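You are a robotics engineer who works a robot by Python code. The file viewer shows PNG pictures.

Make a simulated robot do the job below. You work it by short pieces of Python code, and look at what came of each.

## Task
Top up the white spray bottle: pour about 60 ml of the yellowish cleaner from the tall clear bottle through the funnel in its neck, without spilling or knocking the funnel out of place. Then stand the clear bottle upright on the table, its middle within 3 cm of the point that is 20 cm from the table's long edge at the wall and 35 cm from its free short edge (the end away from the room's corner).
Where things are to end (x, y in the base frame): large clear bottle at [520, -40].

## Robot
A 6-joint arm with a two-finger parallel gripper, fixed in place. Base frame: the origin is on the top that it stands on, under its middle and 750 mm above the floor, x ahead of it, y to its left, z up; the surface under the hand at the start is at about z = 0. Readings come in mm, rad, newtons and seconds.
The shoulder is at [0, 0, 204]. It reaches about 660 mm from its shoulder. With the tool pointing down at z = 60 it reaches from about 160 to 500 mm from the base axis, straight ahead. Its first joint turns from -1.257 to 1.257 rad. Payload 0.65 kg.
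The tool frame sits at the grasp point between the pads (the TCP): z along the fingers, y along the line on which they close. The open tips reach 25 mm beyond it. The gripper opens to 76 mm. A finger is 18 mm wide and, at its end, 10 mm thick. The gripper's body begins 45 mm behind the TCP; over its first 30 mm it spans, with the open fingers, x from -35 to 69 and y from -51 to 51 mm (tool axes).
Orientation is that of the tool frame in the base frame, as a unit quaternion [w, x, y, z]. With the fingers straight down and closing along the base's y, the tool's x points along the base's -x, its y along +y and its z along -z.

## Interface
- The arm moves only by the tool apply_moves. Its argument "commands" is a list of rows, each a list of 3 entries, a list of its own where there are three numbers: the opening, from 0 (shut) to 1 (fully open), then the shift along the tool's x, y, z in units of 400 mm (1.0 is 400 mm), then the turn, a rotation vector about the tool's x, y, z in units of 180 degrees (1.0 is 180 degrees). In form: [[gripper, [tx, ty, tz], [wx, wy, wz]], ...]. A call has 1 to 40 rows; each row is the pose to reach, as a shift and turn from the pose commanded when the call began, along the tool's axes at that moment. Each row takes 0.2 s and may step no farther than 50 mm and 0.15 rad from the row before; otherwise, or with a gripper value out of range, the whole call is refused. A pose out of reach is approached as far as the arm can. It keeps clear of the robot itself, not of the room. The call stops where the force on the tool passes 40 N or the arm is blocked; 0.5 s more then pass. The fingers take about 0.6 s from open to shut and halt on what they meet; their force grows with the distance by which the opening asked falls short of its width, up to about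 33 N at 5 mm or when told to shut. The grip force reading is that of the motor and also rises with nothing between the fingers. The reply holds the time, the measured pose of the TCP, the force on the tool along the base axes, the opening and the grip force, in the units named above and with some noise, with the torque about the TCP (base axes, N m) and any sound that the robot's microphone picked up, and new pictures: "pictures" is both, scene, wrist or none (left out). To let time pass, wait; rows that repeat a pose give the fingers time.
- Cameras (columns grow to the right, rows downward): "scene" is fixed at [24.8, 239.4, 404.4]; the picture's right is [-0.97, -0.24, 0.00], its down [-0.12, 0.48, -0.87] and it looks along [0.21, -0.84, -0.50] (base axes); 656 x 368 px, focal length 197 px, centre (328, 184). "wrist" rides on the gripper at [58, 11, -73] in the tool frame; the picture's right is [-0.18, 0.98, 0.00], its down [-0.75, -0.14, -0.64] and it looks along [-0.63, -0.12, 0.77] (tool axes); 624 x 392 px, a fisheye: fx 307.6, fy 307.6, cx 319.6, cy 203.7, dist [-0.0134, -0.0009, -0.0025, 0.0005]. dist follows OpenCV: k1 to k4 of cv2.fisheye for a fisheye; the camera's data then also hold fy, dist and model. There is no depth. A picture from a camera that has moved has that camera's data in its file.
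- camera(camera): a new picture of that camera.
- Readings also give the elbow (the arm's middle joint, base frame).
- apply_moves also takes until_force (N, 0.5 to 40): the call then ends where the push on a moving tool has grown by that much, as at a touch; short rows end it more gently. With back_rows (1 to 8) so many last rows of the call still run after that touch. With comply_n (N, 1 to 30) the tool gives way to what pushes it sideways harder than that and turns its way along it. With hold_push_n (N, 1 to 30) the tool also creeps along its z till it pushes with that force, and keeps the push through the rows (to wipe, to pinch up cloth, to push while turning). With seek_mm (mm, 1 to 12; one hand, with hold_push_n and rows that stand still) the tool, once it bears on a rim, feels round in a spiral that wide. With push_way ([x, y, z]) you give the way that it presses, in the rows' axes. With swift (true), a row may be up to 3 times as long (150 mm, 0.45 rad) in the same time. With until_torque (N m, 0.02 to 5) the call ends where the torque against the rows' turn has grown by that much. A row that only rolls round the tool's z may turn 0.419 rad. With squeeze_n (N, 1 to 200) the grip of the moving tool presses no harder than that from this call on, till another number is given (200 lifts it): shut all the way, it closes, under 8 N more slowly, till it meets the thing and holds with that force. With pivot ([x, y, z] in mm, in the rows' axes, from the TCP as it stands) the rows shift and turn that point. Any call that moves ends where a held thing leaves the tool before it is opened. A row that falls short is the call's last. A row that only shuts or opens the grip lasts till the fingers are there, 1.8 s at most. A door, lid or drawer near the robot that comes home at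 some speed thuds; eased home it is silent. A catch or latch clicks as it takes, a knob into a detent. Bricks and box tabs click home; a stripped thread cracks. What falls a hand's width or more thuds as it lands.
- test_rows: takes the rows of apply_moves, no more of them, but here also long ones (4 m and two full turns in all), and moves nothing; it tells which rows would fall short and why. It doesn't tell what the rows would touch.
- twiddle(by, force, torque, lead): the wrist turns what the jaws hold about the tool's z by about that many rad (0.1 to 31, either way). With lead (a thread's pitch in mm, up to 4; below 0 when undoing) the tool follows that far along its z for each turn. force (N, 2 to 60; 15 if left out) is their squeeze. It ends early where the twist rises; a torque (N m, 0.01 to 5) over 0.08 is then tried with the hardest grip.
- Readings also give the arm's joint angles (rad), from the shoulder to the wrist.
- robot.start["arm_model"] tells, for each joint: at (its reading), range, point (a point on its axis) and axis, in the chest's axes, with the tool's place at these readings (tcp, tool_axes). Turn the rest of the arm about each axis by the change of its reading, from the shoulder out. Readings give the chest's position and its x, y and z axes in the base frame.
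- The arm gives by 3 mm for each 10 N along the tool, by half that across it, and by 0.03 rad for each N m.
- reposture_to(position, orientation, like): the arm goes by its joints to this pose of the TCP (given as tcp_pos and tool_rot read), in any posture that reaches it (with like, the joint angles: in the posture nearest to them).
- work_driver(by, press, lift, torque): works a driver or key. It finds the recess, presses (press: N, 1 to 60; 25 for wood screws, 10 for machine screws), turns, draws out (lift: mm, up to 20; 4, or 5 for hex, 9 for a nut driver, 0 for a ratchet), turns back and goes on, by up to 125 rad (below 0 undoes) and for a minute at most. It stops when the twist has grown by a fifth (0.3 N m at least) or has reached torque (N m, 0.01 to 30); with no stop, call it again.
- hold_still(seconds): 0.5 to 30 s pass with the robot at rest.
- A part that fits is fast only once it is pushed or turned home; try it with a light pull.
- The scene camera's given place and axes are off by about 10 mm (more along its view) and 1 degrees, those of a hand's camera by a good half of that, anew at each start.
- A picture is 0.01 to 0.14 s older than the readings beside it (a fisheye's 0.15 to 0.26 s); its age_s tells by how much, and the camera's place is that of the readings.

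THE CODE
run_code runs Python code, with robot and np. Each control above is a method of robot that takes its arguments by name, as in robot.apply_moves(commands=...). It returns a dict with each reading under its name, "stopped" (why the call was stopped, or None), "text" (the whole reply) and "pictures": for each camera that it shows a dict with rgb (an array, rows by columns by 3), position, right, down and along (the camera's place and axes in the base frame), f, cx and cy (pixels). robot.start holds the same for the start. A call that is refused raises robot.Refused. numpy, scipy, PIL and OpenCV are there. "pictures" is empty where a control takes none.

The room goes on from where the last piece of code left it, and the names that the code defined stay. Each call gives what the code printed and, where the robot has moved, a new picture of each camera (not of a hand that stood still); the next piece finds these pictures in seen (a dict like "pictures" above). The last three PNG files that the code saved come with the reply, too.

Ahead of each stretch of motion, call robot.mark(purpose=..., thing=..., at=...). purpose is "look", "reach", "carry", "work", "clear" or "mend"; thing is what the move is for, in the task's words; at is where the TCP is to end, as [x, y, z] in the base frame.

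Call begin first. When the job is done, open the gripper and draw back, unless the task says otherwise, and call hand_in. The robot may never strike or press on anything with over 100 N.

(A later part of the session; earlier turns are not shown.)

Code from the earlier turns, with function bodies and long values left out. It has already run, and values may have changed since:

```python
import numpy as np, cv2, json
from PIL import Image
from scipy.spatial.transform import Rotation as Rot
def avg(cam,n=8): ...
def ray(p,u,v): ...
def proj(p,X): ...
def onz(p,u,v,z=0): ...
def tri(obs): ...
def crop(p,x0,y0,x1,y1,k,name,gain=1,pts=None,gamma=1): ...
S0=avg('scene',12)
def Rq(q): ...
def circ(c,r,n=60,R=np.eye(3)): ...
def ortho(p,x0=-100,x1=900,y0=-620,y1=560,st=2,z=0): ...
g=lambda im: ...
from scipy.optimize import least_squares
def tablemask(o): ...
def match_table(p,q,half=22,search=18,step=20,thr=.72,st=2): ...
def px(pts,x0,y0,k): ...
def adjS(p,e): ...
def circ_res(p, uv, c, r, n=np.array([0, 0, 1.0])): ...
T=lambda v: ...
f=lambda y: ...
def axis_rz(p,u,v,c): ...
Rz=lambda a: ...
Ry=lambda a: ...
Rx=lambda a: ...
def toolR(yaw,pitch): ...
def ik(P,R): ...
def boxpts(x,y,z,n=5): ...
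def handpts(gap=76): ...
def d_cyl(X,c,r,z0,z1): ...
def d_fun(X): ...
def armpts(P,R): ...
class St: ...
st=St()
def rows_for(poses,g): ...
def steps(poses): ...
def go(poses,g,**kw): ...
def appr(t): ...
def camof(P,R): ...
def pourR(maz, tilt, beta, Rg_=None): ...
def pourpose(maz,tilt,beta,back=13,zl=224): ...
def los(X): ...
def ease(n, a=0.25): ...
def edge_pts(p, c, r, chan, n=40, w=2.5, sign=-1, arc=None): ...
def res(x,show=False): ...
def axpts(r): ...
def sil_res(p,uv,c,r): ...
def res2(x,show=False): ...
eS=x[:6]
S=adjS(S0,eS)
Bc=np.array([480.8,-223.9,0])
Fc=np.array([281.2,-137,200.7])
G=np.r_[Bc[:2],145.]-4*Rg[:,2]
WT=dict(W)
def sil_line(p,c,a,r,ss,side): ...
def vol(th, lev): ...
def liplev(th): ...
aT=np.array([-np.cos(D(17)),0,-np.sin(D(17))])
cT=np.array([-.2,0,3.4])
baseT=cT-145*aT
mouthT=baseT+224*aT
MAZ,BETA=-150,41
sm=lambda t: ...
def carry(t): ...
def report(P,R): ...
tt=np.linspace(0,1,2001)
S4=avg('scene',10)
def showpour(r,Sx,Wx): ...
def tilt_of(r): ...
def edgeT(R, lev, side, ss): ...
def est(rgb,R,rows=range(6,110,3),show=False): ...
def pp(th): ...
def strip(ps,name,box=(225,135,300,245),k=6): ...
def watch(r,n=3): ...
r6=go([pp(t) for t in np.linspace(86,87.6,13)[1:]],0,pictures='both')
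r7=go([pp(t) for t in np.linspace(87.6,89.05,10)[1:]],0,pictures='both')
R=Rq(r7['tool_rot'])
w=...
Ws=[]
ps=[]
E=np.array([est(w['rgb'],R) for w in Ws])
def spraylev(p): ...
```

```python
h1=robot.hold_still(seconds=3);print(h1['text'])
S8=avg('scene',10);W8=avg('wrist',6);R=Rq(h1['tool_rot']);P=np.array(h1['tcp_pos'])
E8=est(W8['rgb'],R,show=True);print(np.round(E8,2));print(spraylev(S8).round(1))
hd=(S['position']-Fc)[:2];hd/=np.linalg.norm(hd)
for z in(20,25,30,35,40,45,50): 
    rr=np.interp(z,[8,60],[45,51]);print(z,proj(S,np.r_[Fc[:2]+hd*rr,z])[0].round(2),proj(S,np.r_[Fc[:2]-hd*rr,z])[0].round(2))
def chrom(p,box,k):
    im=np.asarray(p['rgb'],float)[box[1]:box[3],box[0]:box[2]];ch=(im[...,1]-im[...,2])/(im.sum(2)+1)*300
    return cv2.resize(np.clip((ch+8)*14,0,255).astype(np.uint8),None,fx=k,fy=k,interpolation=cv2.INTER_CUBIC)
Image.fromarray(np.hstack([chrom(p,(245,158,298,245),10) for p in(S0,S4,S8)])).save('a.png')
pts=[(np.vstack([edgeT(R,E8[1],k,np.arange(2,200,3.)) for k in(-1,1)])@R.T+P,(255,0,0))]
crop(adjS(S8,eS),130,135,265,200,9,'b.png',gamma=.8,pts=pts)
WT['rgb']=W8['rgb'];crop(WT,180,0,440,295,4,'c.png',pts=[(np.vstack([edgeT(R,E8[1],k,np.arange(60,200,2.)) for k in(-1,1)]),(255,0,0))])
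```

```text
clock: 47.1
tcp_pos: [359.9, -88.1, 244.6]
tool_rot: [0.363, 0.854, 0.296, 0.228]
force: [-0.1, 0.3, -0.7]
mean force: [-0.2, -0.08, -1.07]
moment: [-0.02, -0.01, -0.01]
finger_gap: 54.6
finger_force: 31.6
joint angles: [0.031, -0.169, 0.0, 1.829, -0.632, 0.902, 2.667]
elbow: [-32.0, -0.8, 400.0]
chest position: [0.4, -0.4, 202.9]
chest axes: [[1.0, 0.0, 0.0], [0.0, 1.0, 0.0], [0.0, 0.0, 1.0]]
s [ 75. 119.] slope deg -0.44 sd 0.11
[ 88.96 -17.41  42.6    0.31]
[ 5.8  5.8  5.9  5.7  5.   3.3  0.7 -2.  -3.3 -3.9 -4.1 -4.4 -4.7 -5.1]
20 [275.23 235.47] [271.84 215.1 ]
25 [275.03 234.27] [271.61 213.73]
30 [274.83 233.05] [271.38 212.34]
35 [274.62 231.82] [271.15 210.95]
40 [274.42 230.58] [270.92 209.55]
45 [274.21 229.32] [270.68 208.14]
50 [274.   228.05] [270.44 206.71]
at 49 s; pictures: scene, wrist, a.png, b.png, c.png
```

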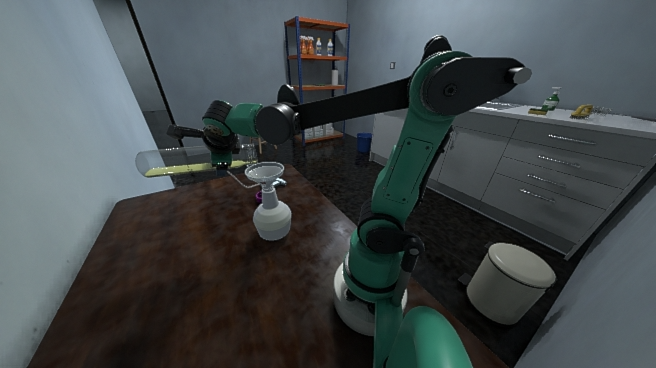

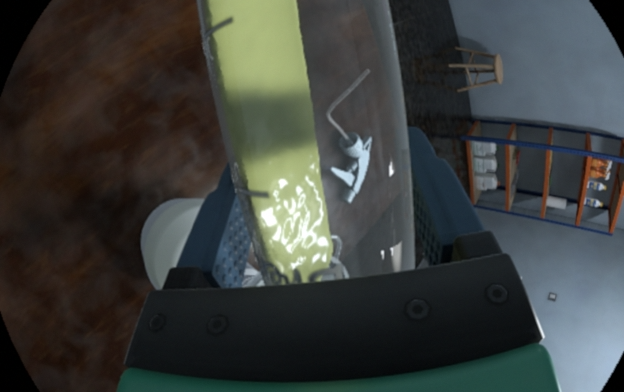

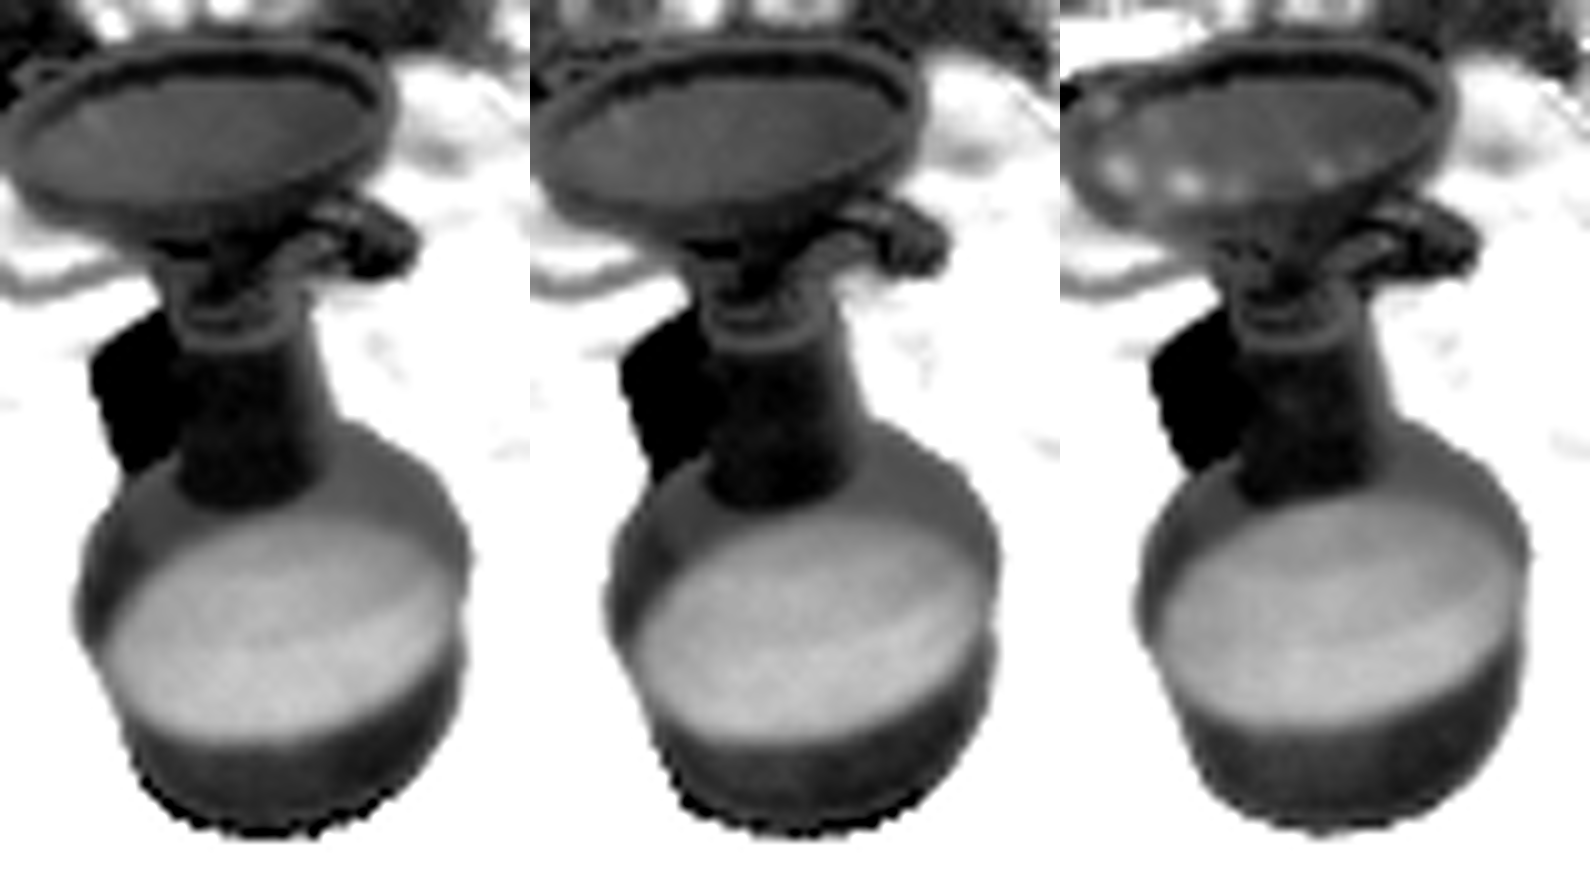

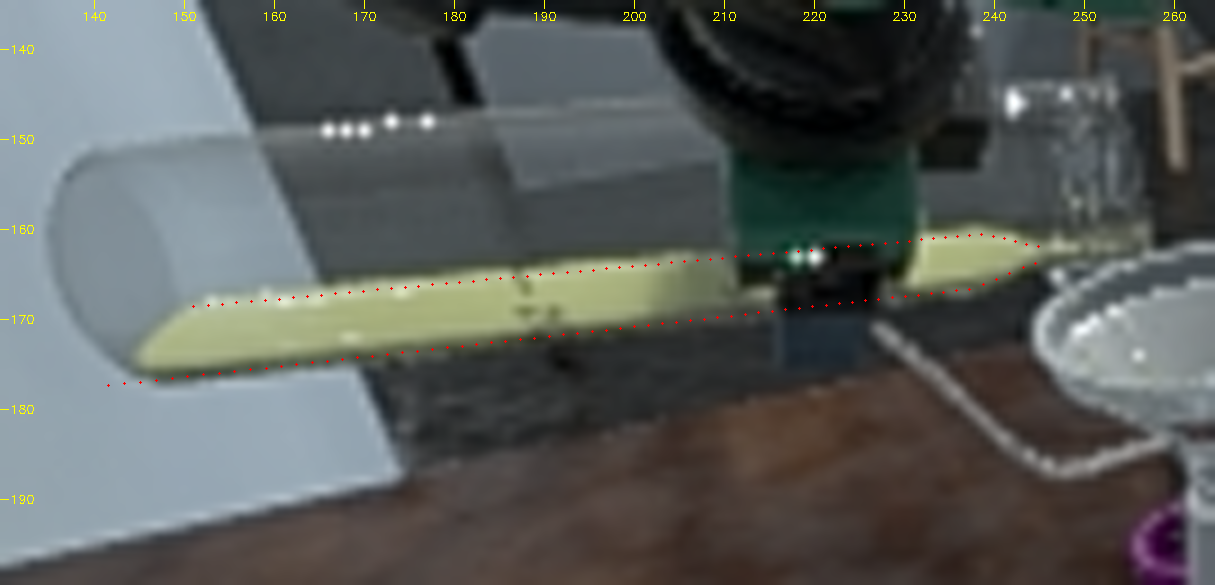

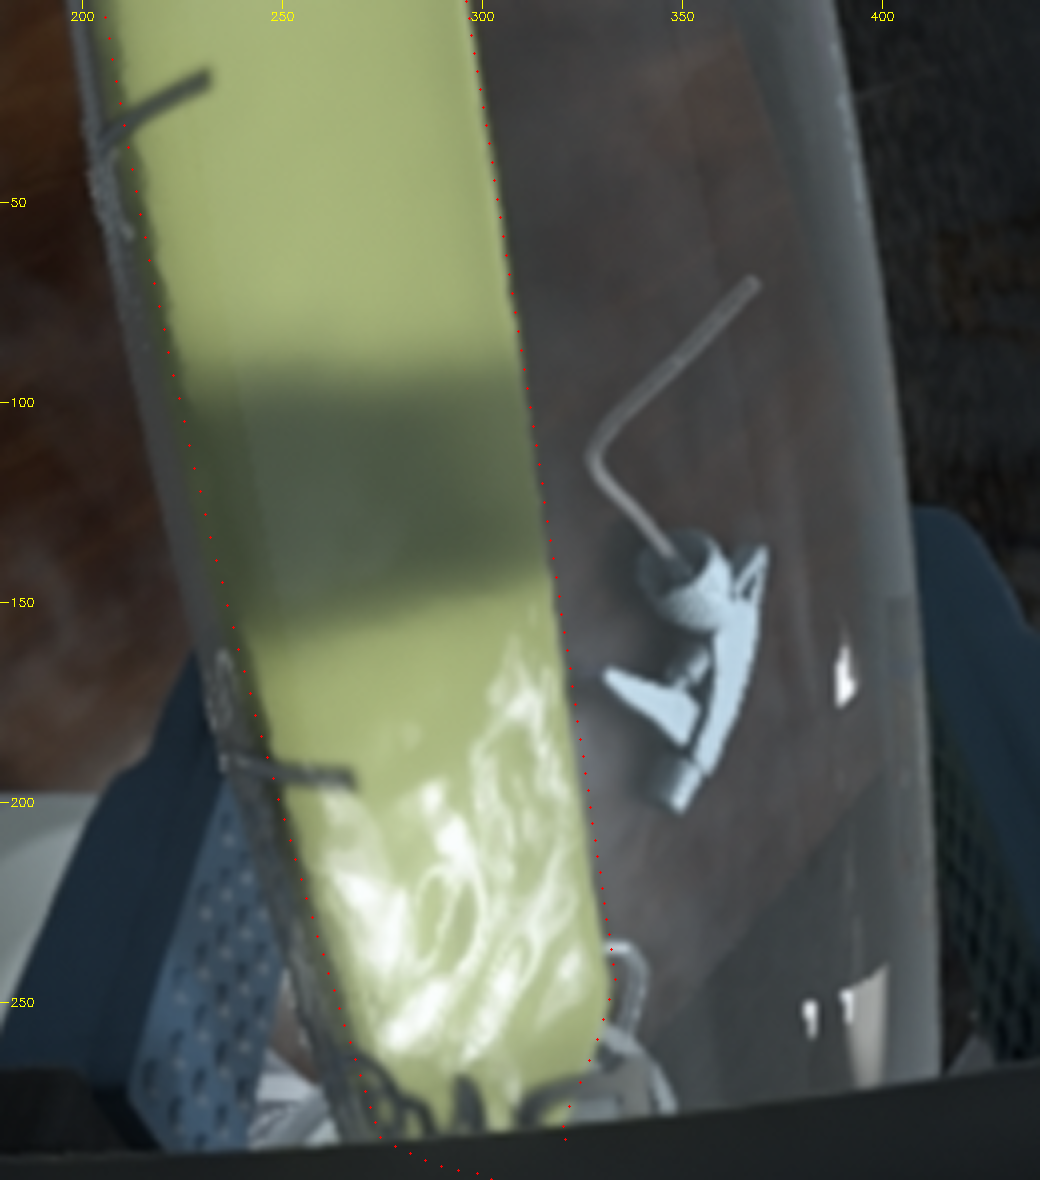

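```python
from scipy.special import erf
def fit_spray(p,cfix=None):
    im=np.asarray(p['rgb'],float);ch=(im[...,1]-im[...,2])
    z0=37 if p is not S8 else 44;y=np.array([281.,-137.,z0,48.])
    for it in range(4):
        n=72;e=edge_pts(S,y[:3],y[3],ch,n=n,w=2.2)
        uv=proj(S,circ(y[:3],y[3],n));cen=uv.mean(0)
        keep=(abs(uv[:,0]-cen[0])<15)&~((uv[:,1]<cen[1])&(uv[:,0]<277)&(uv[:,1]<209.8))
        if cfix is None: f=lambda q:np.r_[circ_res(S,e[keep],np.r_[q[:3]],q[3])/.2,(q[:2]-[281,-137])/1.5];y=least_squares(f,y,loss='soft_l1').x
        else: f=lambda q:circ_res(S,e[keep],np.r_[cfix,q[0]],q[1])/.2;y=np.r_[cfix,least_squares(f,y[2:],loss='soft_l1').x]
    return y
ys=[fit_spray(p) for p in(S0,S4,S8)];print(np.array(ys))
cf=np.mean(ys,0)[:2];ys=[fit_spray(p,cf) for p in(S0,S4,S8)];print(np.array(ys))
for a in ys[:2]: print('gain ml',np.pi*((a[3]+ys[2][3])/2)**2*(ys[2][2]-a[2])/1000)
```

```text
[[ 280.746 -137.16    38.361   48.899]
 [ 280.782 -137.138   38.516   48.972]
 [ 280.735 -137.167   44.859   50.396]]
[[ 280.755 -137.155   38.362   48.899]
 [ 280.755 -137.155   38.513   48.969]
 [ 280.755 -137.155   44.861   50.397]]
gain ml 50.330889581979065
gain ml 49.22927013962174
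at 49 s; pictures: none, as the robot has not moved
```

```python
r9=go([pp(t) for t in np.linspace(89.05,89.6,5)[1:]],0,pictures='both')
R=Rq(r9['tool_rot']);ps=[r9['pictures']['scene']];Ws=[r9['pictures']['wrist']]
for i in range(6):
    Ws.append(robot.camera(camera='wrist')['pictures']['wrist'])
    if i in(2,5): ps.append(robot.camera(camera='scene')['pictures']['scene'])
print(np.array([est(w['rgb'],R) for w in Ws]).round(2))
strip(ps,'a.png')
```

```text
clock: 53.5
tcp_pos: [361.2, -88.9, 247.4]
tool_rot: [0.362, 0.853, 0.295, 0.232]
force: [-0.6, 0.4, -1.1]
moment: [-0.02, 0.02, 0.01]
finger_gap: 54.6
finger_force: 32.3
joint angles: [0.031, -0.171, 0.0, 1.824, -0.634, 0.895, 2.674]
elbow: [-32.0, -0.8, 400.0]
joints allow a turn about the tool's z of: [0.349, -5.585]
chest position: [0.4, -0.4, 202.9]
chest axes: [[1.0, 0.0, 0.0], [0.0, 1.0, 0.0], [0.0, 0.0, 1.0]]
stopped: None | err [ 0.8 -0.5  1.8] [-0.09  0.14  0.11]
[[ 89.43 -19.03  36.56   0.55]
 [ 89.43 -18.85  37.95   0.74]
 [ 89.43 -19.12  35.89   0.46]
 [ 89.43 -19.    36.84   0.59]
 [ 89.43 -19.18  35.44   0.4 ]
 [ 89.43 -18.98  36.94   0.6 ]
 [ 89.43 -19.09  36.16   0.5 ]]
at 54 s; pictures: scene, wrist, a.png
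```

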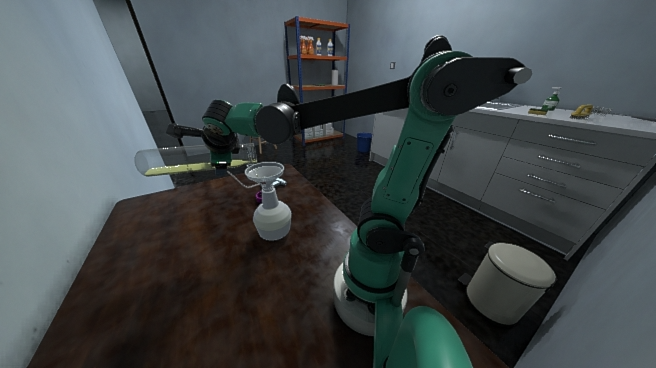

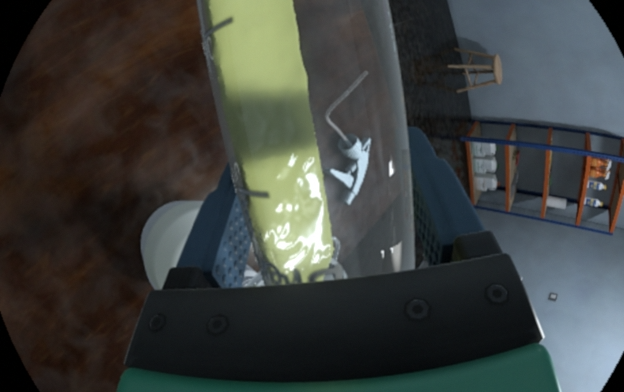

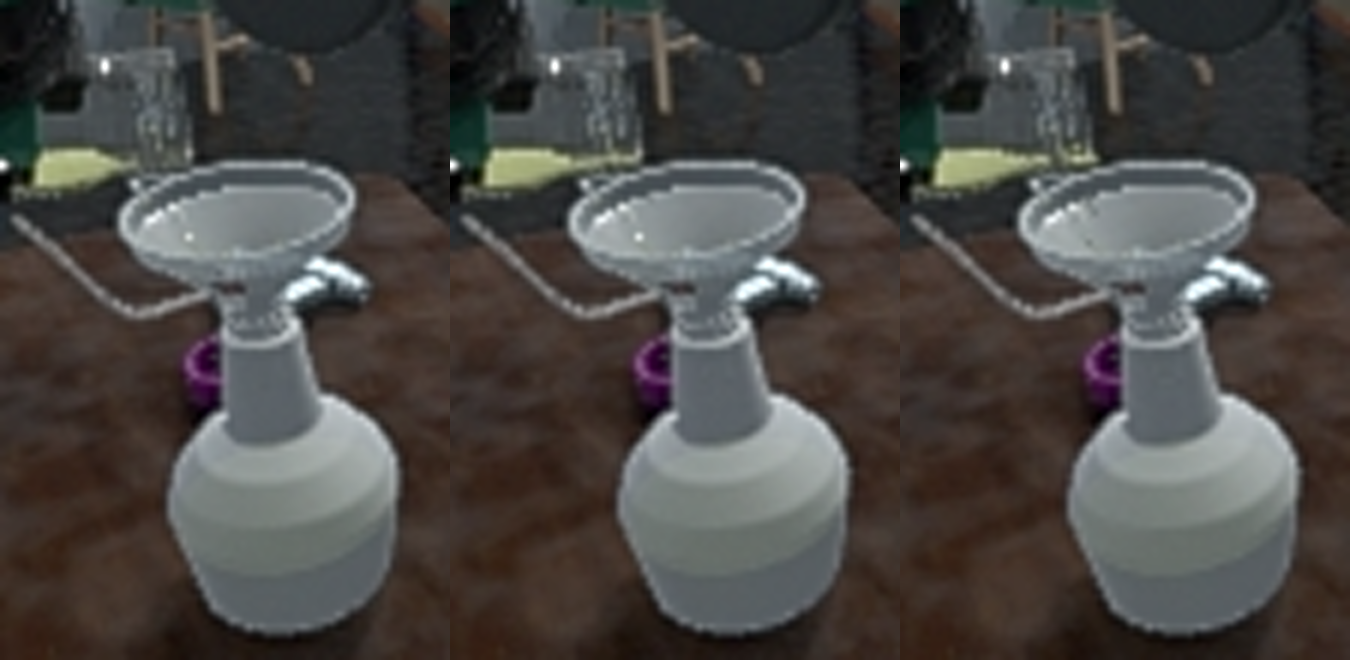

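```python
S8=avg('scene',10);W9=avg('wrist',4)
print(np.round(est(W9['rgb'],R,show=True),2))
y9=fit_spray(S8,cf);print(y9,'gain ml',[np.pi*((a[3]+y9[3])/2)**2*(y9[2]-a[2])/1000 for a in ys[:2]])
print(spraylev(S8).round(1))
crop(S8,130,135,300,250,8,'a.png',gamma=.8)
```

```text
s [ 74. 119.] slope deg 0.13 sd 0.07
[ 89.43 -19.22  35.14   0.36]
[ 280.755 -137.155   45.445   50.468] gain ml [np.float64(54.930173511323304), np.float64(53.83325672822804)]
[ 6.   6.2  6.2  5.8  5.   3.1  0.4 -2.1 -3.5 -4.1 -3.9 -4.3 -4.7 -5. ]
at 59 s; pictures: a.png
```

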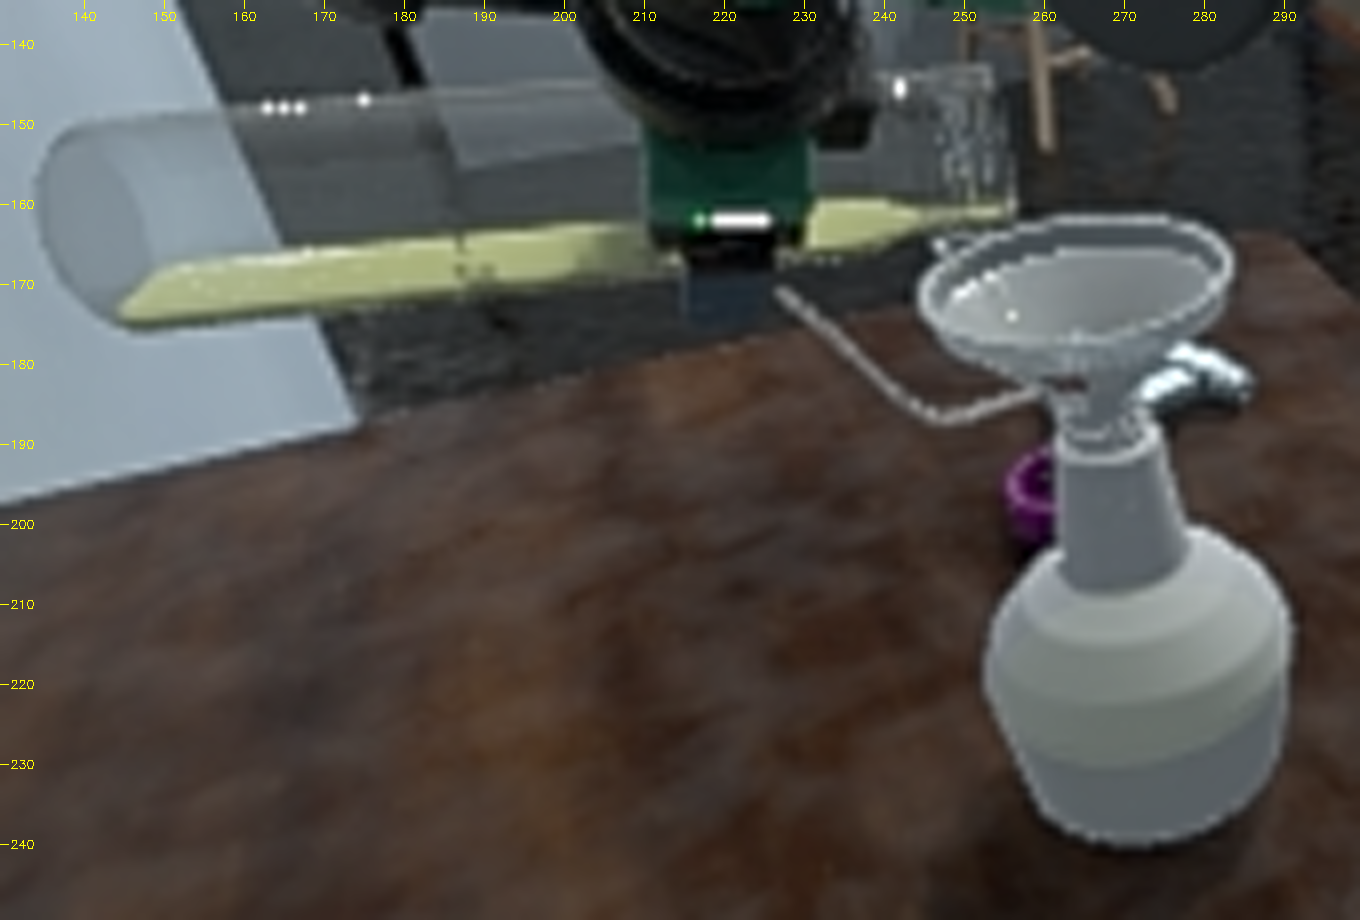

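```python
Re=toolR(-62,17);Pe=np.array([520,-40,0.])-Re@baseT;Pe[2]=G[2];print(Pe)
Pa=st.P.copy()
def back(t):
    th=89.6*(1-sm(min(t/.9,1)));u=sm(np.clip((t-.15)/.8,0,1))
    R=pourR(MAZ+39*u,th,BETA)
    c1=Pa+[2,1,1];c2=Pa+[12,6,2];c3=Pe+[-8,-3,70];E=Pe+[0,0,5]
    return (1-t)**4*Pa+4*t*(1-t)**3*c1+6*t*t*(1-t)**2*c2+4*t**3*(1-t)*c3+t**4*E,R
print(Rot.from_matrix(back(1)[1].T@Re).magnitude())
v=np.minimum(1,(1-tt)/.3+.08);cc=np.cumsum(v);cc=(cc-cc[0])/(cc[-1]-cc[0])
N=27;poses=[back(t) for t in np.interp(np.arange(1,N+1)/N,tt,cc)]
for P,R in poses:
    a=R@aT;dn=np.array([0,0,-1.])+a*a[2];lip=P+R@mouthT+23*dn/(np.linalg.norm(dn)+1e-9)
    print('lip',round(np.hypot(*(lip-Fc)[:2])),round(lip[2]),end=' ');report(P,R)
print(steps(poses).T.round(2))
print(robot.test_rows(commands=rows_for(poses+[(Pe,Re),(Pe-80*Re[:,2]+[0,0,15],Re)],0))['text'])
```

```text
[518.446 -37.078 146.169]
0.0
lip 15 222 [361. -88. 246.] [ 0.03 -0.17  1.82 -0.64  0.9   2.67] tilt 89.0 | bottle-fun 14 low 212 tube 229 hand-fun 39 arm-fun 169 wall 195
lip 15 224 [362. -88. 246.] [ 0.02 -0.15  1.82 -0.64  0.93  2.66] tilt 87.4 | bottle-fun 15 low 208 tube 228 hand-fun 40 arm-fun 171 wall 194
lip 16 228 [363. -87. 246.] [ 0.01 -0.12  1.81 -0.66  0.97  2.64] tilt 84.7 | bottle-fun 17 low 202 tube 227 hand-fun 40 arm-fun 174 wall 193
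lip 17 233 [365. -86. 246.] [-0.   -0.09  1.81 -0.67  1.02  2.62] tilt 81.2 | bottle-fun 19 low 193 tube 225 hand-fun 40 arm-fun 177 wall 191
lip 19 238 [368. -85. 245.] [-0.02 -0.04  1.8  -0.69  1.07  2.57] tilt 77.0 | bottle-fun 23 low 182 tube 223 hand-fun 40 arm-fun 181 wall 189
lip 23 245 [372. -84. 245.] [-0.03  0.01  1.8  -0.7   1.12  2.52] tilt 72.1 | bottle-fun 27 low 171 tube 221 hand-fun 40 arm-fun 184 wall 187
lip 30 251 [377. -82. 244.] [-0.05  0.07  1.8  -0.72  1.18  2.45] tilt 66.8 | bottle-fun 31 low 158 tube 219 hand-fun 40 arm-fun 186 wall 185
lip 38 258 [382. -81. 242.] [-0.07  0.13  1.8  -0.75  1.23  2.37] tilt 61.0 | bottle-fun 37 low 145 tube 217 hand-fun 41 arm-fun 188 wall 183
lip 48 265 [389. -78. 241.] [-0.09  0.19  1.8  -0.78  1.28  2.29] tilt 54.9 | bottle-fun 44 low 131 tube 215 hand-fun 44 arm-fun 188 wall 182
lip 61 271 [397. -76. 238.] [-0.11  0.26  1.81 -0.82  1.32  2.2 ] tilt 48.6 | bottle-fun 52 low 119 tube 213 hand-fun 48 arm-fun 187 wall 181
lip 75 277 [405. -73. 236.] [-0.12  0.33  1.83 -0.86  1.36  2.11] tilt 42.3 | bottle-fun 61 low 107 tube 210 hand-fun 53 arm-fun 185 wall 177
lip 91 281 [415. -70. 233.] [-0.14  0.4   1.85 -0.91  1.39  2.02] tilt 36.0 | bottle-fun 71 low 97 tube 208 hand-fun 61 arm-fun 183 wall 168
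lip 109 284 [425. -67. 229.] [-0.16  0.47  1.87 -0.96  1.41  1.93] tilt 29.9 | bottle-fun 82 low 87 tube 204 hand-fun 70 arm-fun 180 wall 160
lip 127 286 [436. -63. 225.] [-0.18  0.54  1.9  -1.01  1.42  1.84] tilt 24.0 | bottle-fun 94 low 79 tube 201 hand-fun 80 arm-fun 178 wall 153
lip 145 286 [447. -60. 220.] [-0.19  0.61  1.92 -1.07  1.42  1.76] tilt 18.5 | bottle-fun 106 low 72 tube 198 hand-fun 92 arm-fun 176 wall 145
lip 162 284 [458. -56. 214.] [-0.2   0.67  1.95 -1.12  1.41  1.69] tilt 13.6 | bottle-fun 118 low 65 tube 194 hand-fun 104 arm-fun 174 wall 137
lip 179 281 [469. -53. 208.] [-0.21  0.74  1.97 -1.17  1.4   1.63] tilt 9.2 | bottle-fun 129 low 59 tube 191 hand-fun 114 arm-fun 171 wall 130
lip 195 277 [480. -49. 202.] [-0.22  0.81  1.99 -1.2   1.38  1.58] tilt 5.5 | bottle-fun 141 low 53 tube 189 hand-fun 123 arm-fun 169 wall 125
lip 209 271 [490. -46. 194.] [-0.22  0.87  2.01 -1.24  1.36  1.54] tilt 2.7 | bottle-fun 149 low 47 tube 188 hand-fun 131 arm-fun 167 wall 120
lip 221 264 [499. -43. 186.] [-0.23  0.93  2.02 -1.26  1.35  1.51] tilt 0.9 | bottle-fun 156 low 40 tube 188 hand-fun 139 arm-fun 165 wall 115
lip 229 256 [506. -41. 178.] [-0.23  0.97  2.03 -1.26  1.33  1.5 ] tilt 0.1 | bottle-fun 163 low 32 tube 189 hand-fun 145 arm-fun 163 wall 111
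lip 250 249 [511. -39. 171.] [-0.23  1.01  2.04 -1.26  1.32  1.49] tilt 0.0 | bottle-fun 168 low 25 tube 191 hand-fun 148 arm-fun 161 wall 108
lip 254 243 [514. -38. 165.] [-0.23  1.05  2.04 -1.26  1.32  1.49] tilt 0.0 | bottle-fun 172 low 19 tube 192 hand-fun 151 arm-fun 160 wall 106
lip 256 238 [517. -38. 160.] [-0.23  1.07  2.04 -1.26  1.32  1.49] tilt 0.0 | bottle-fun 174 low 14 tube 193 hand-fun 153 arm-fun 159 wall 104
lip 257 234 [518. -37. 156.] [-0.23  1.09  2.05 -1.26  1.32  1.49] tilt 0.0 | bottle-fun 175 low 10 tube 193 hand-fun 154 arm-fun 158 wall 103
lip 258 231 [518. -37. 153.] [-0.23  1.1   2.05 -1.26  1.32  1.49] tilt 0.0 | bottle-fun 176 low 7 tube 194 hand-fun 154 arm-fun 158 wall 102
lip 258 229 [518. -37. 151.] [-0.23  1.11  2.06 -1.26  1.32  1.49] tilt 0.0 | bottle-fun 176 low 5 tube 194 hand-fun 154 arm-fun 157 wall 102
[[ 0.54  0.92  1.5   2.24  3.11  4.09  5.13  6.22  7.32  8.4   9.43 10.39 11.24 11.97 12.55 12.95 13.16 13.17 12.98 12.44 10.7   8.85  7.19  5.69  4.28  2.92
   1.56]
 [ 0.01  0.03  0.05  0.06  0.07  0.09  0.1   0.11  0.11  0.12  0.12  0.12  0.12  0.12  0.11  0.1   0.09  0.08  0.06  0.04  0.02  0.01  0.    0.    0.    0.
   0.  ]]
every row is in reach
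at 60 s; pictures: scene, wrist
```

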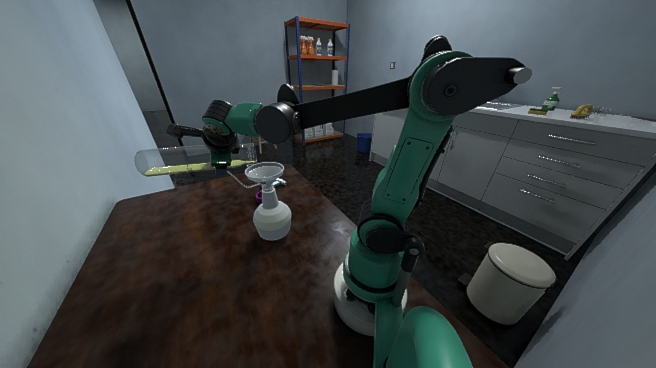

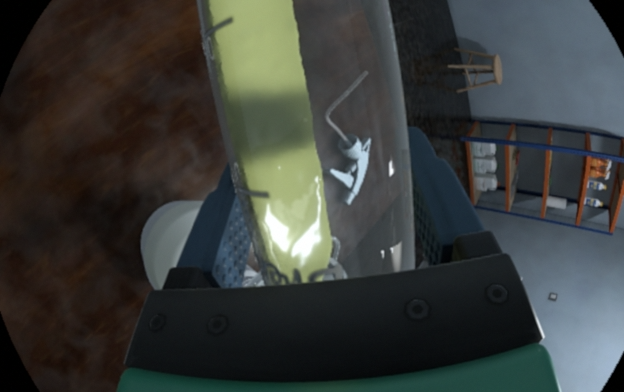

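```python
robot.mark(purpose="carry",thing="tall clear bottle",at=Pe.round().tolist())
r10=go(poses,0,pictures='both')
S10=avg('scene',10);W10=avg('wrist',4)
P=np.array(r10['tcp_pos']);R=Rq(r10['tool_rot']);print('base',P+R@baseT,'tilt',tilt_of(r10))
crop(adjS(S10,eS),110,130,310,270,6,'a.png',gamma=.75,pts=[(circ(P+R@baseT,28.7),(255,0,0)),(circ(Fc,45.7),(0,255,255))])
WT['rgb']=W10['rgb'];crop(WT,180,0,440,295,3,'b.png',pts=[(np.vstack([sil_line(WT,cT,aT,28.7,np.arange(-60,35,4.),k) for k in(-1,1)]),(255,0,255))])
```

```text
clock: 65.3
tcp_pos: [516.9, -37.5, 154.2]
tool_rot: [0.511, 0.416, 0.688, -0.303]
force: [0.4, -0.8, -0.1]
moment: [0.02, -0.03, 0.01]
finger_gap: 54.6
finger_force: 31.8
joint angles: [-0.227, 1.1, 0.0, 2.056, -1.262, 1.318, 1.499]
elbow: [174.8, 40.5, 294.4]
joints allow a turn about the tool's z of: [1.396, -4.363]
chest position: [0.4, -0.4, 202.9]
chest axes: [[1.0, 0.0, 0.0], [0.0, 1.0, 0.0], [0.0, 0.0, 1.0]]
stopped: None | err [-1.5 -0.4  3. ] [ 0.29 -0.38  0.03]
base [519.421 -39.682   8.398] tilt 0.47796275960164547
at 65 s; pictures: scene, wrist, a.png, b.png
```

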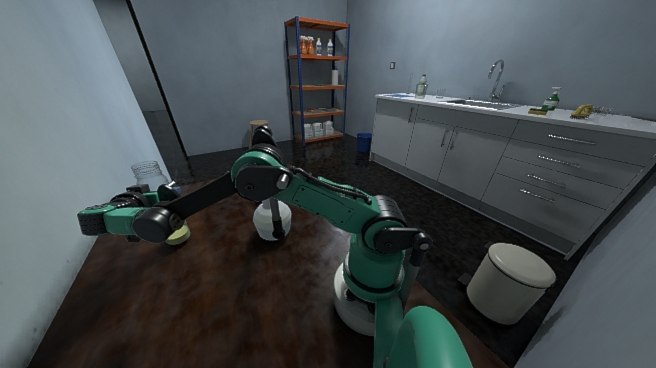

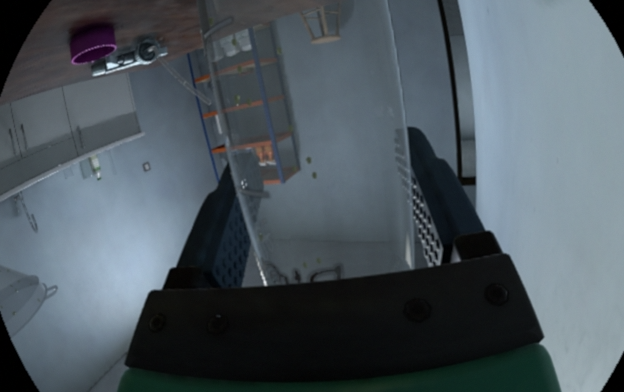

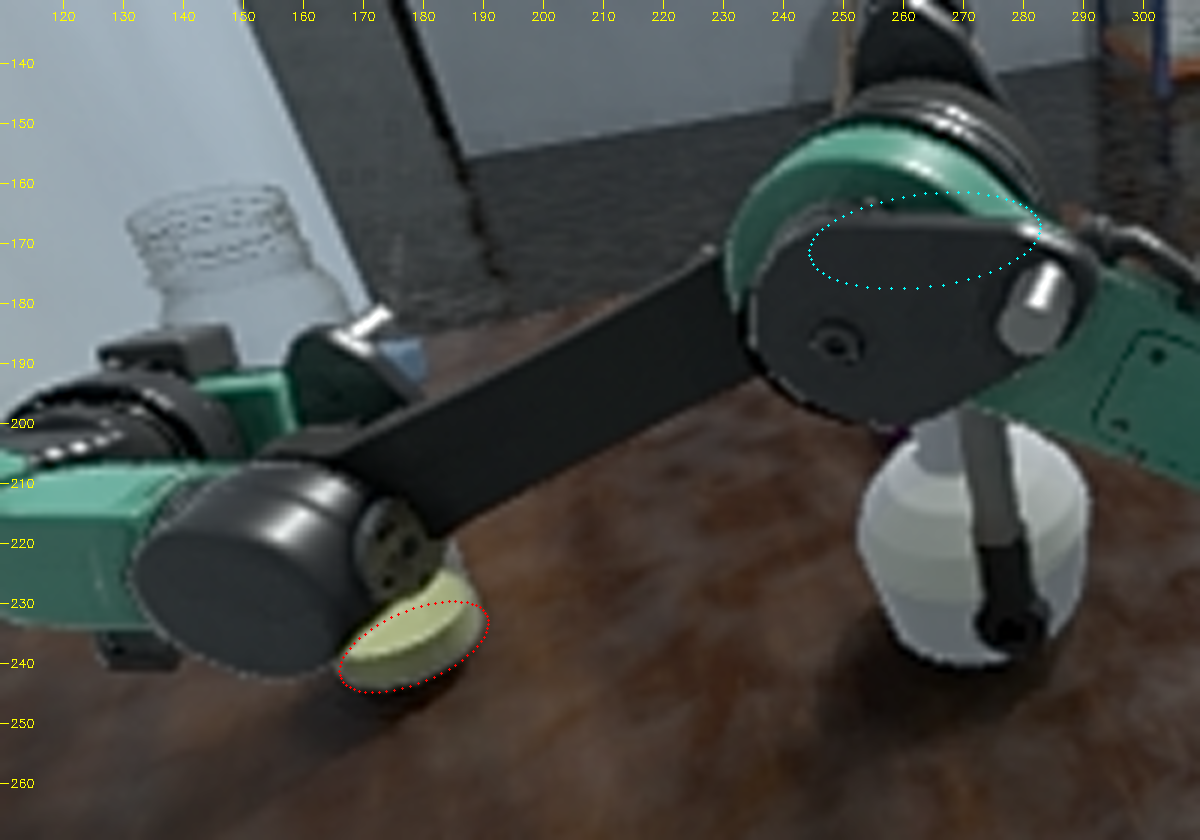

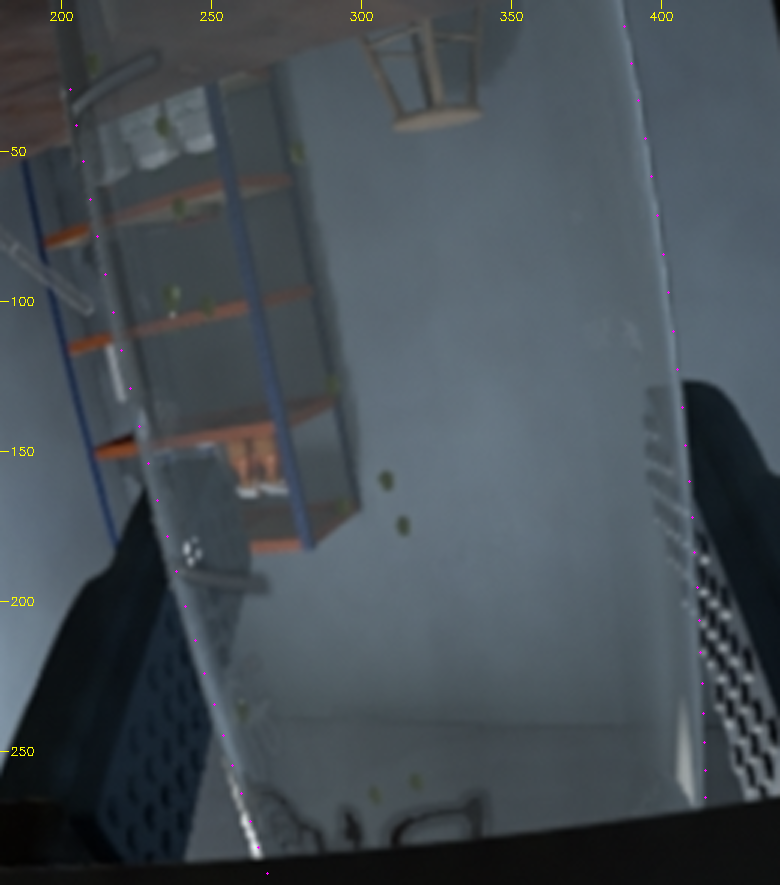

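```python
def level_fit(p,base,z0):
    im=np.asarray(p['rgb'],float);c=base.copy();z=z0
    hd=(S['position']-c)[:2];hd/=np.linalg.norm(hd)
    n=72;a=np.linspace(0,2*np.pi,n,endpoint=False);front=(np.c_[np.cos(a),np.sin(a)]@hd)>.45
    for it in range(3):
        eb=edge_pts(S,c,28.0,im[...,1],n=n,w=1.8)[front]
        c=np.r_[least_squares(lambda q:np.r_[circ_res(S,eb,np.r_[q,base[2]],28.0)/.2,(q-base[:2])/3],c[:2]).x,base[2]]
    for it in range(4):
        et=edge_pts(S,c+[0,0,z],27.7,im[...,1],n=n,w=1.8)[front]
        z=least_squares(lambda q:circ_res(S,et,c+[0,0,q[0]],27.7),[z]).x[0]
    return c,z
c0,z0=level_fit(S0,Bc.copy(),46.);c1,z1=level_fit(S10,P+R@baseT,21.)
print(c0,z0,c1,z1,'poured ml',np.pi*27.5**2*(z0-z1)/1000)
crop(adjS(S10,eS),160,215,200,252,20,'a.png',gamma=.8,pts=[(circ(c1,28),(255,0,0)),(circ(c1+[0,0,z1],27.7),(0,0,255))])
```

```text
code13:11: RuntimeWarning: invalid value encountered in divide
  out.append(uv[i]+nn*(g@ss)/g.sum())
Traceback (most recent call last):
  File "code33", line 13, in <module>
    c0,z0=level_fit(S0,Bc.copy(),46.);c1,z1=level_fit(S10,P+R@baseT,21.)
                                            ~~~~~~~~~^^^^^^^^^^^^^^^^^^^
  File "code33", line 11, in level_fit
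    z=least_squares(lambda q:circ_res(S,et,c+[0,0,q[0]],27.7),[z]).x[0]
      ~~~~~~~~~~~~~^^^^^^^^^^^^^^^^^^^^^^^^^^^^^^^^^^^^^^^^^^^^^^^
ValueError: Residuals are not finite in the initial point.
at 65 s; pictures: none, as the robot has not moved
```

```python
def level_fit(p,base,z0,umin=0):
    im=np.asarray(p['rgb'],float);c=base.copy();z=z0
    hd=(S['position']-c)[:2];hd/=np.linalg.norm(hd)
    n=72;a=np.linspace(0,2*np.pi,n,endpoint=False);front=(np.c_[np.cos(a),np.sin(a)]@hd)>.45
    ok=lambda e:e[np.isfinite(e).all(1)&(np.nan_to_num(e[:,0])>umin)]
    with np.errstate(all='ignore'):
        for it in range(3):
            eb=ok(edge_pts(S,c,28.0,im[...,1],n=n,w=1.8)[front])
            c=np.r_[least_squares(lambda q:np.r_[circ_res(S,eb,np.r_[q,base[2]],28.0)/.2,(q-base[:2])/3],c[:2]).x,base[2]]
        for it in range(4):
            et=ok(edge_pts(S,c+[0,0,z],27.7,im[...,1],n=n,w=1.8)[front])
            z=least_squares(lambda q:circ_res(S,et,c+[0,0,q[0]],27.7),[z]).x[0]
    return c,z
c0,z0=level_fit(S0,Bc.copy(),46.);c1,z1=level_fit(S10,P+R@baseT,21.,169)
print(c0,z0,c1,z1,'poured ml',np.pi*27.5**2*(z0-z1)/1000)
crop(adjS(S10,eS),160,215,200,252,20,'a.png',gamma=.8,pts=[(circ(c1,28),(255,0,0)),(circ(c1+[0,0,z1],27.7),(0,0,255))])
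```

```text
[ 484.234 -226.021    0.   ] 45.37422243100888 [521.59  -39.853   8.398] 19.032475780523505 poured ml 62.58349730591561
at 65 s; pictures: a.png
```

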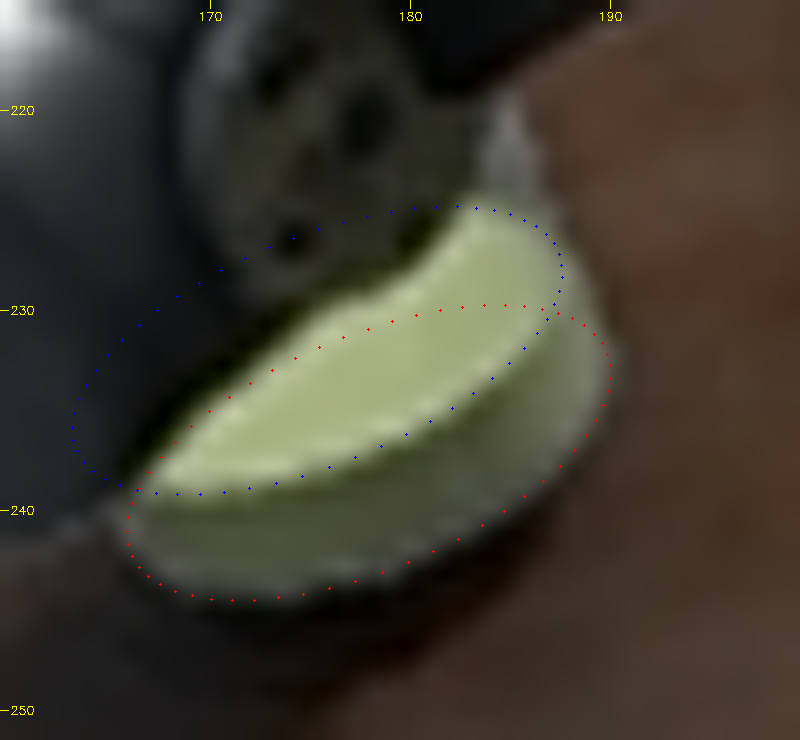

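```python
Pa=st.P.copy();dz=np.array([2,4,5.6,6.8,7.8,8.6,9.3,10.])
poses=[(Pa-[0,0,d],Re) for d in dz]
r11=go(poses,0,until_force=3,pictures='both')
P=np.array(r11['tcp_pos']);R=Rq(r11['tool_rot']);print('base',P+R@baseT,'tilt',tilt_of(r11))
```

```text
clock: 67.1
tcp_pos: [518.0, -38.6, 145.4]
tool_rot: [0.511, 0.415, 0.689, -0.303]
force: [1.0, 0.4, -0.2]
moment: [0.01, -0.03, 0.0]
finger_gap: 54.6
finger_force: 31.8
joint angles: [-0.227, 1.119, 0.0, 2.075, -1.262, 1.318, 1.499]
elbow: [174.1, 39.8, 292.5]
joints allow a turn about the tool's z of: [1.396, -4.363]
chest position: [0.4, -0.4, 202.9]
chest axes: [[1.0, 0.0, 0.0], [0.0, 1.0, 0.0], [0.0, 0.0, 1.0]]
stopped in row 6: the force on the tool changed by as much as was asked; the commanded pose now lies on the row's line, as far along as the tool got
stopped: stopped in row 6: the force on the tool changed by as much as was asked; the commanded pose now lies on the row's line, as far along as the tool got | err [-0.4 -1.5  4.2] [ 0.27 -0.29  0.16]
base [520.289 -40.837  -0.405] tilt 0.3912628017843141
at 67 s; pictures: scene, wrist
```

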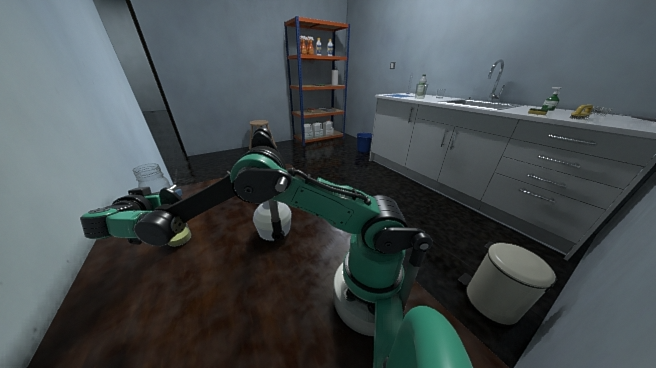

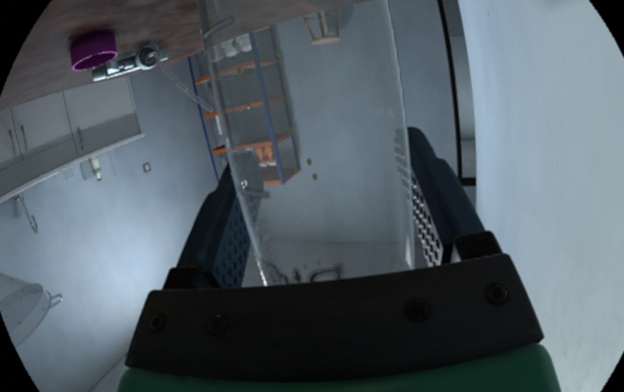

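```python
st.P=np.array([518.4,-37.1,144.5]);Pa=st.P.copy();z=Re[:,2]
E=Pa-90*z+[-25,-10,85]
def ret(t): return (1-t)**3*Pa+3*t*(1-t)**2*(Pa-45*z)+3*t*t*(1-t)*(Pa-88*z+[0,0,12])+t**3*E,Re
poses=[(Pa,Re)]+[ret(t) for t in ease(11,.3)]
c=np.array([520.3,-40.8,0])
print([round(d_cyl(handpts()@R_.T+P_,c,29,0,225)) for P_,R_ in poses],steps(poses).max(0),ik(E,Re)[0].round(2),ik(E,Re)[1][3].round())
robot.mark(purpose="clear",thing="tall clear bottle",at=E.round().tolist())
r12=go(poses,1.0,pictures='both')
S12=avg('scene',10);W12=avg('wrist',4)
crop(adjS(S12,eS),110,130,310,270,6,'a.png',gamma=.75,pts=[(circ([520,-40,0],28.7),(255,0,0)),(circ([520,-40,224],23.3),(255,0,0)),(circ(Fc,45.7),(0,255,255))])
crop(S0,110,130,310,270,6,'b.png',gamma=.75)
```

```text
[8, 9, 9, 9, 12, 18, 24, 30, 35, 40, 44, 46] [20.89  0.  ] [-0.42  0.66  1.86 -1.27  1.51  1.55] [378. 169. 304.]
clock: 70.3
tcp_pos: [452.9, 29.5, 256.7]
tool_rot: [0.51, 0.417, 0.689, -0.303]
force: [-0.2, -0.1, -0.3]
moment: [-0.01, 0.01, 0.02]
finger_gap: 76.0
finger_force: 0.0
joint angles: [-0.422, 0.66, 0.0, 1.859, -1.271, 1.504, 1.559]
elbow: [112.0, 50.2, 361.7]
joints allow a turn about the tool's z of: [1.396, -4.538]
chest position: [0.4, -0.4, 202.9]
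chest axes: [[1.0, 0.0, 0.0], [0.0, 1.0, 0.0], [0.0, 0.0, 1.0]]
stopped: None | err [-0.1  0.6  0.9] [ 0.43 -0.28 -0.04]
at 70 s; pictures: scene, wrist, a.png, b.png
```

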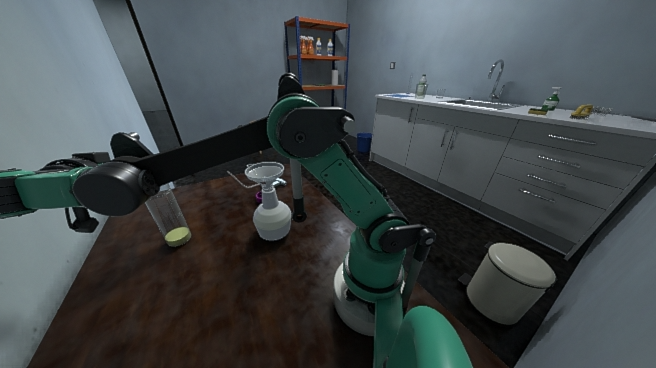

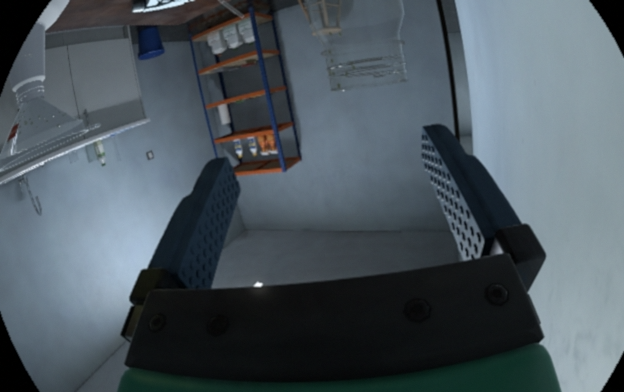

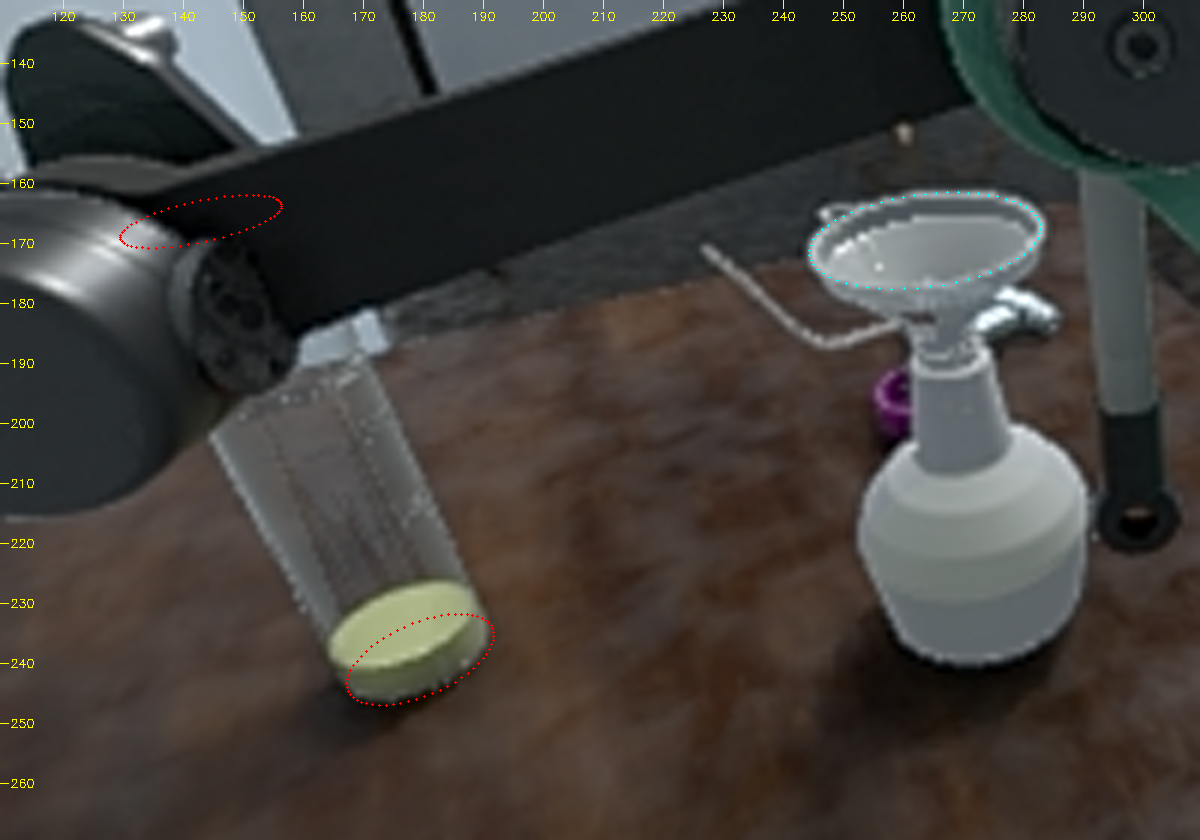

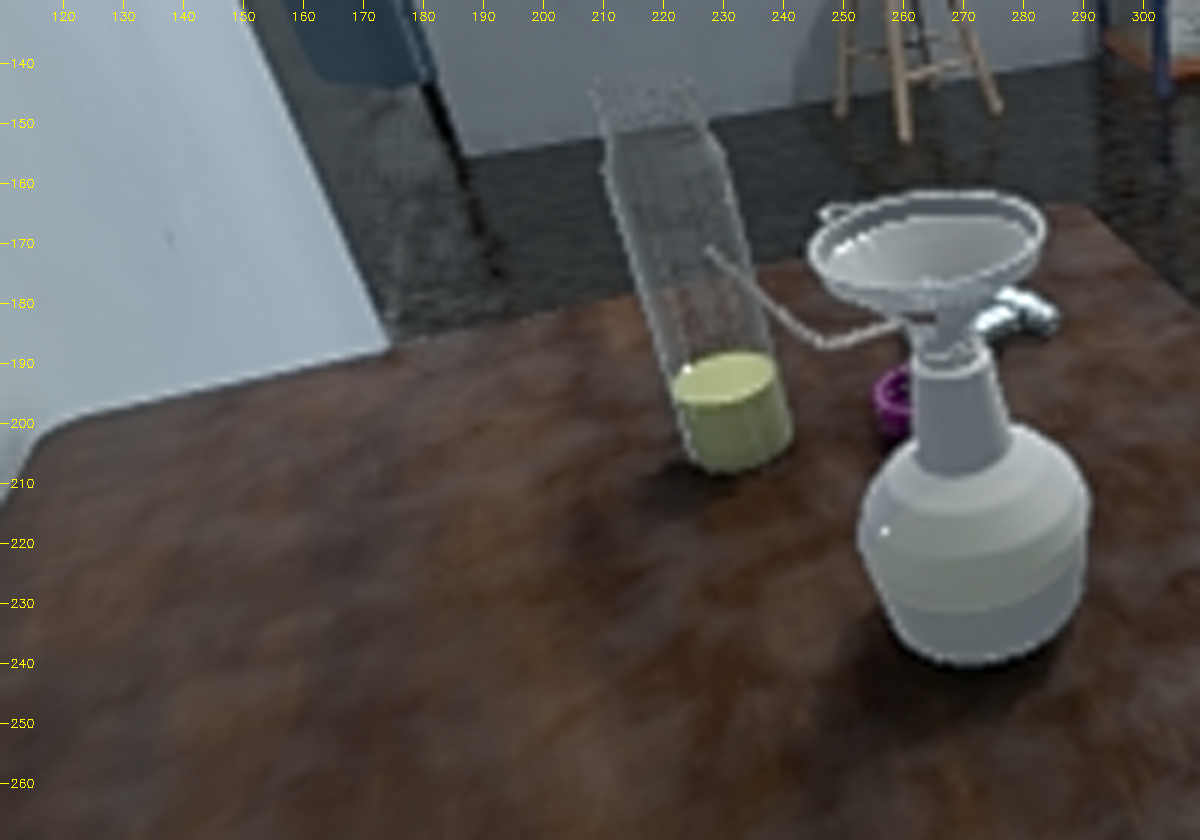

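```python
c2,z2=level_fit(S12,np.array([520.,-40,0]),19.);print('bottle',c2,'level',z2,'poured',np.pi*27.5**2*(z0-z2)/1000)
S8=S12;y=fit_spray(S8,cf);print('spray gain',np.pi*((ys[0][3]+y[3])/2)**2*(y[2]-ys[0][2])/1000)
```

```text
bottle [523.32  -41.212   0.   ] level 19.209738320076735 poured 62.16235174507768
spray gain 59.118837823129965
at 70 s; pictures: none, as the robot has not moved
```

Request:
hand_in()

```text
Handed in.
```

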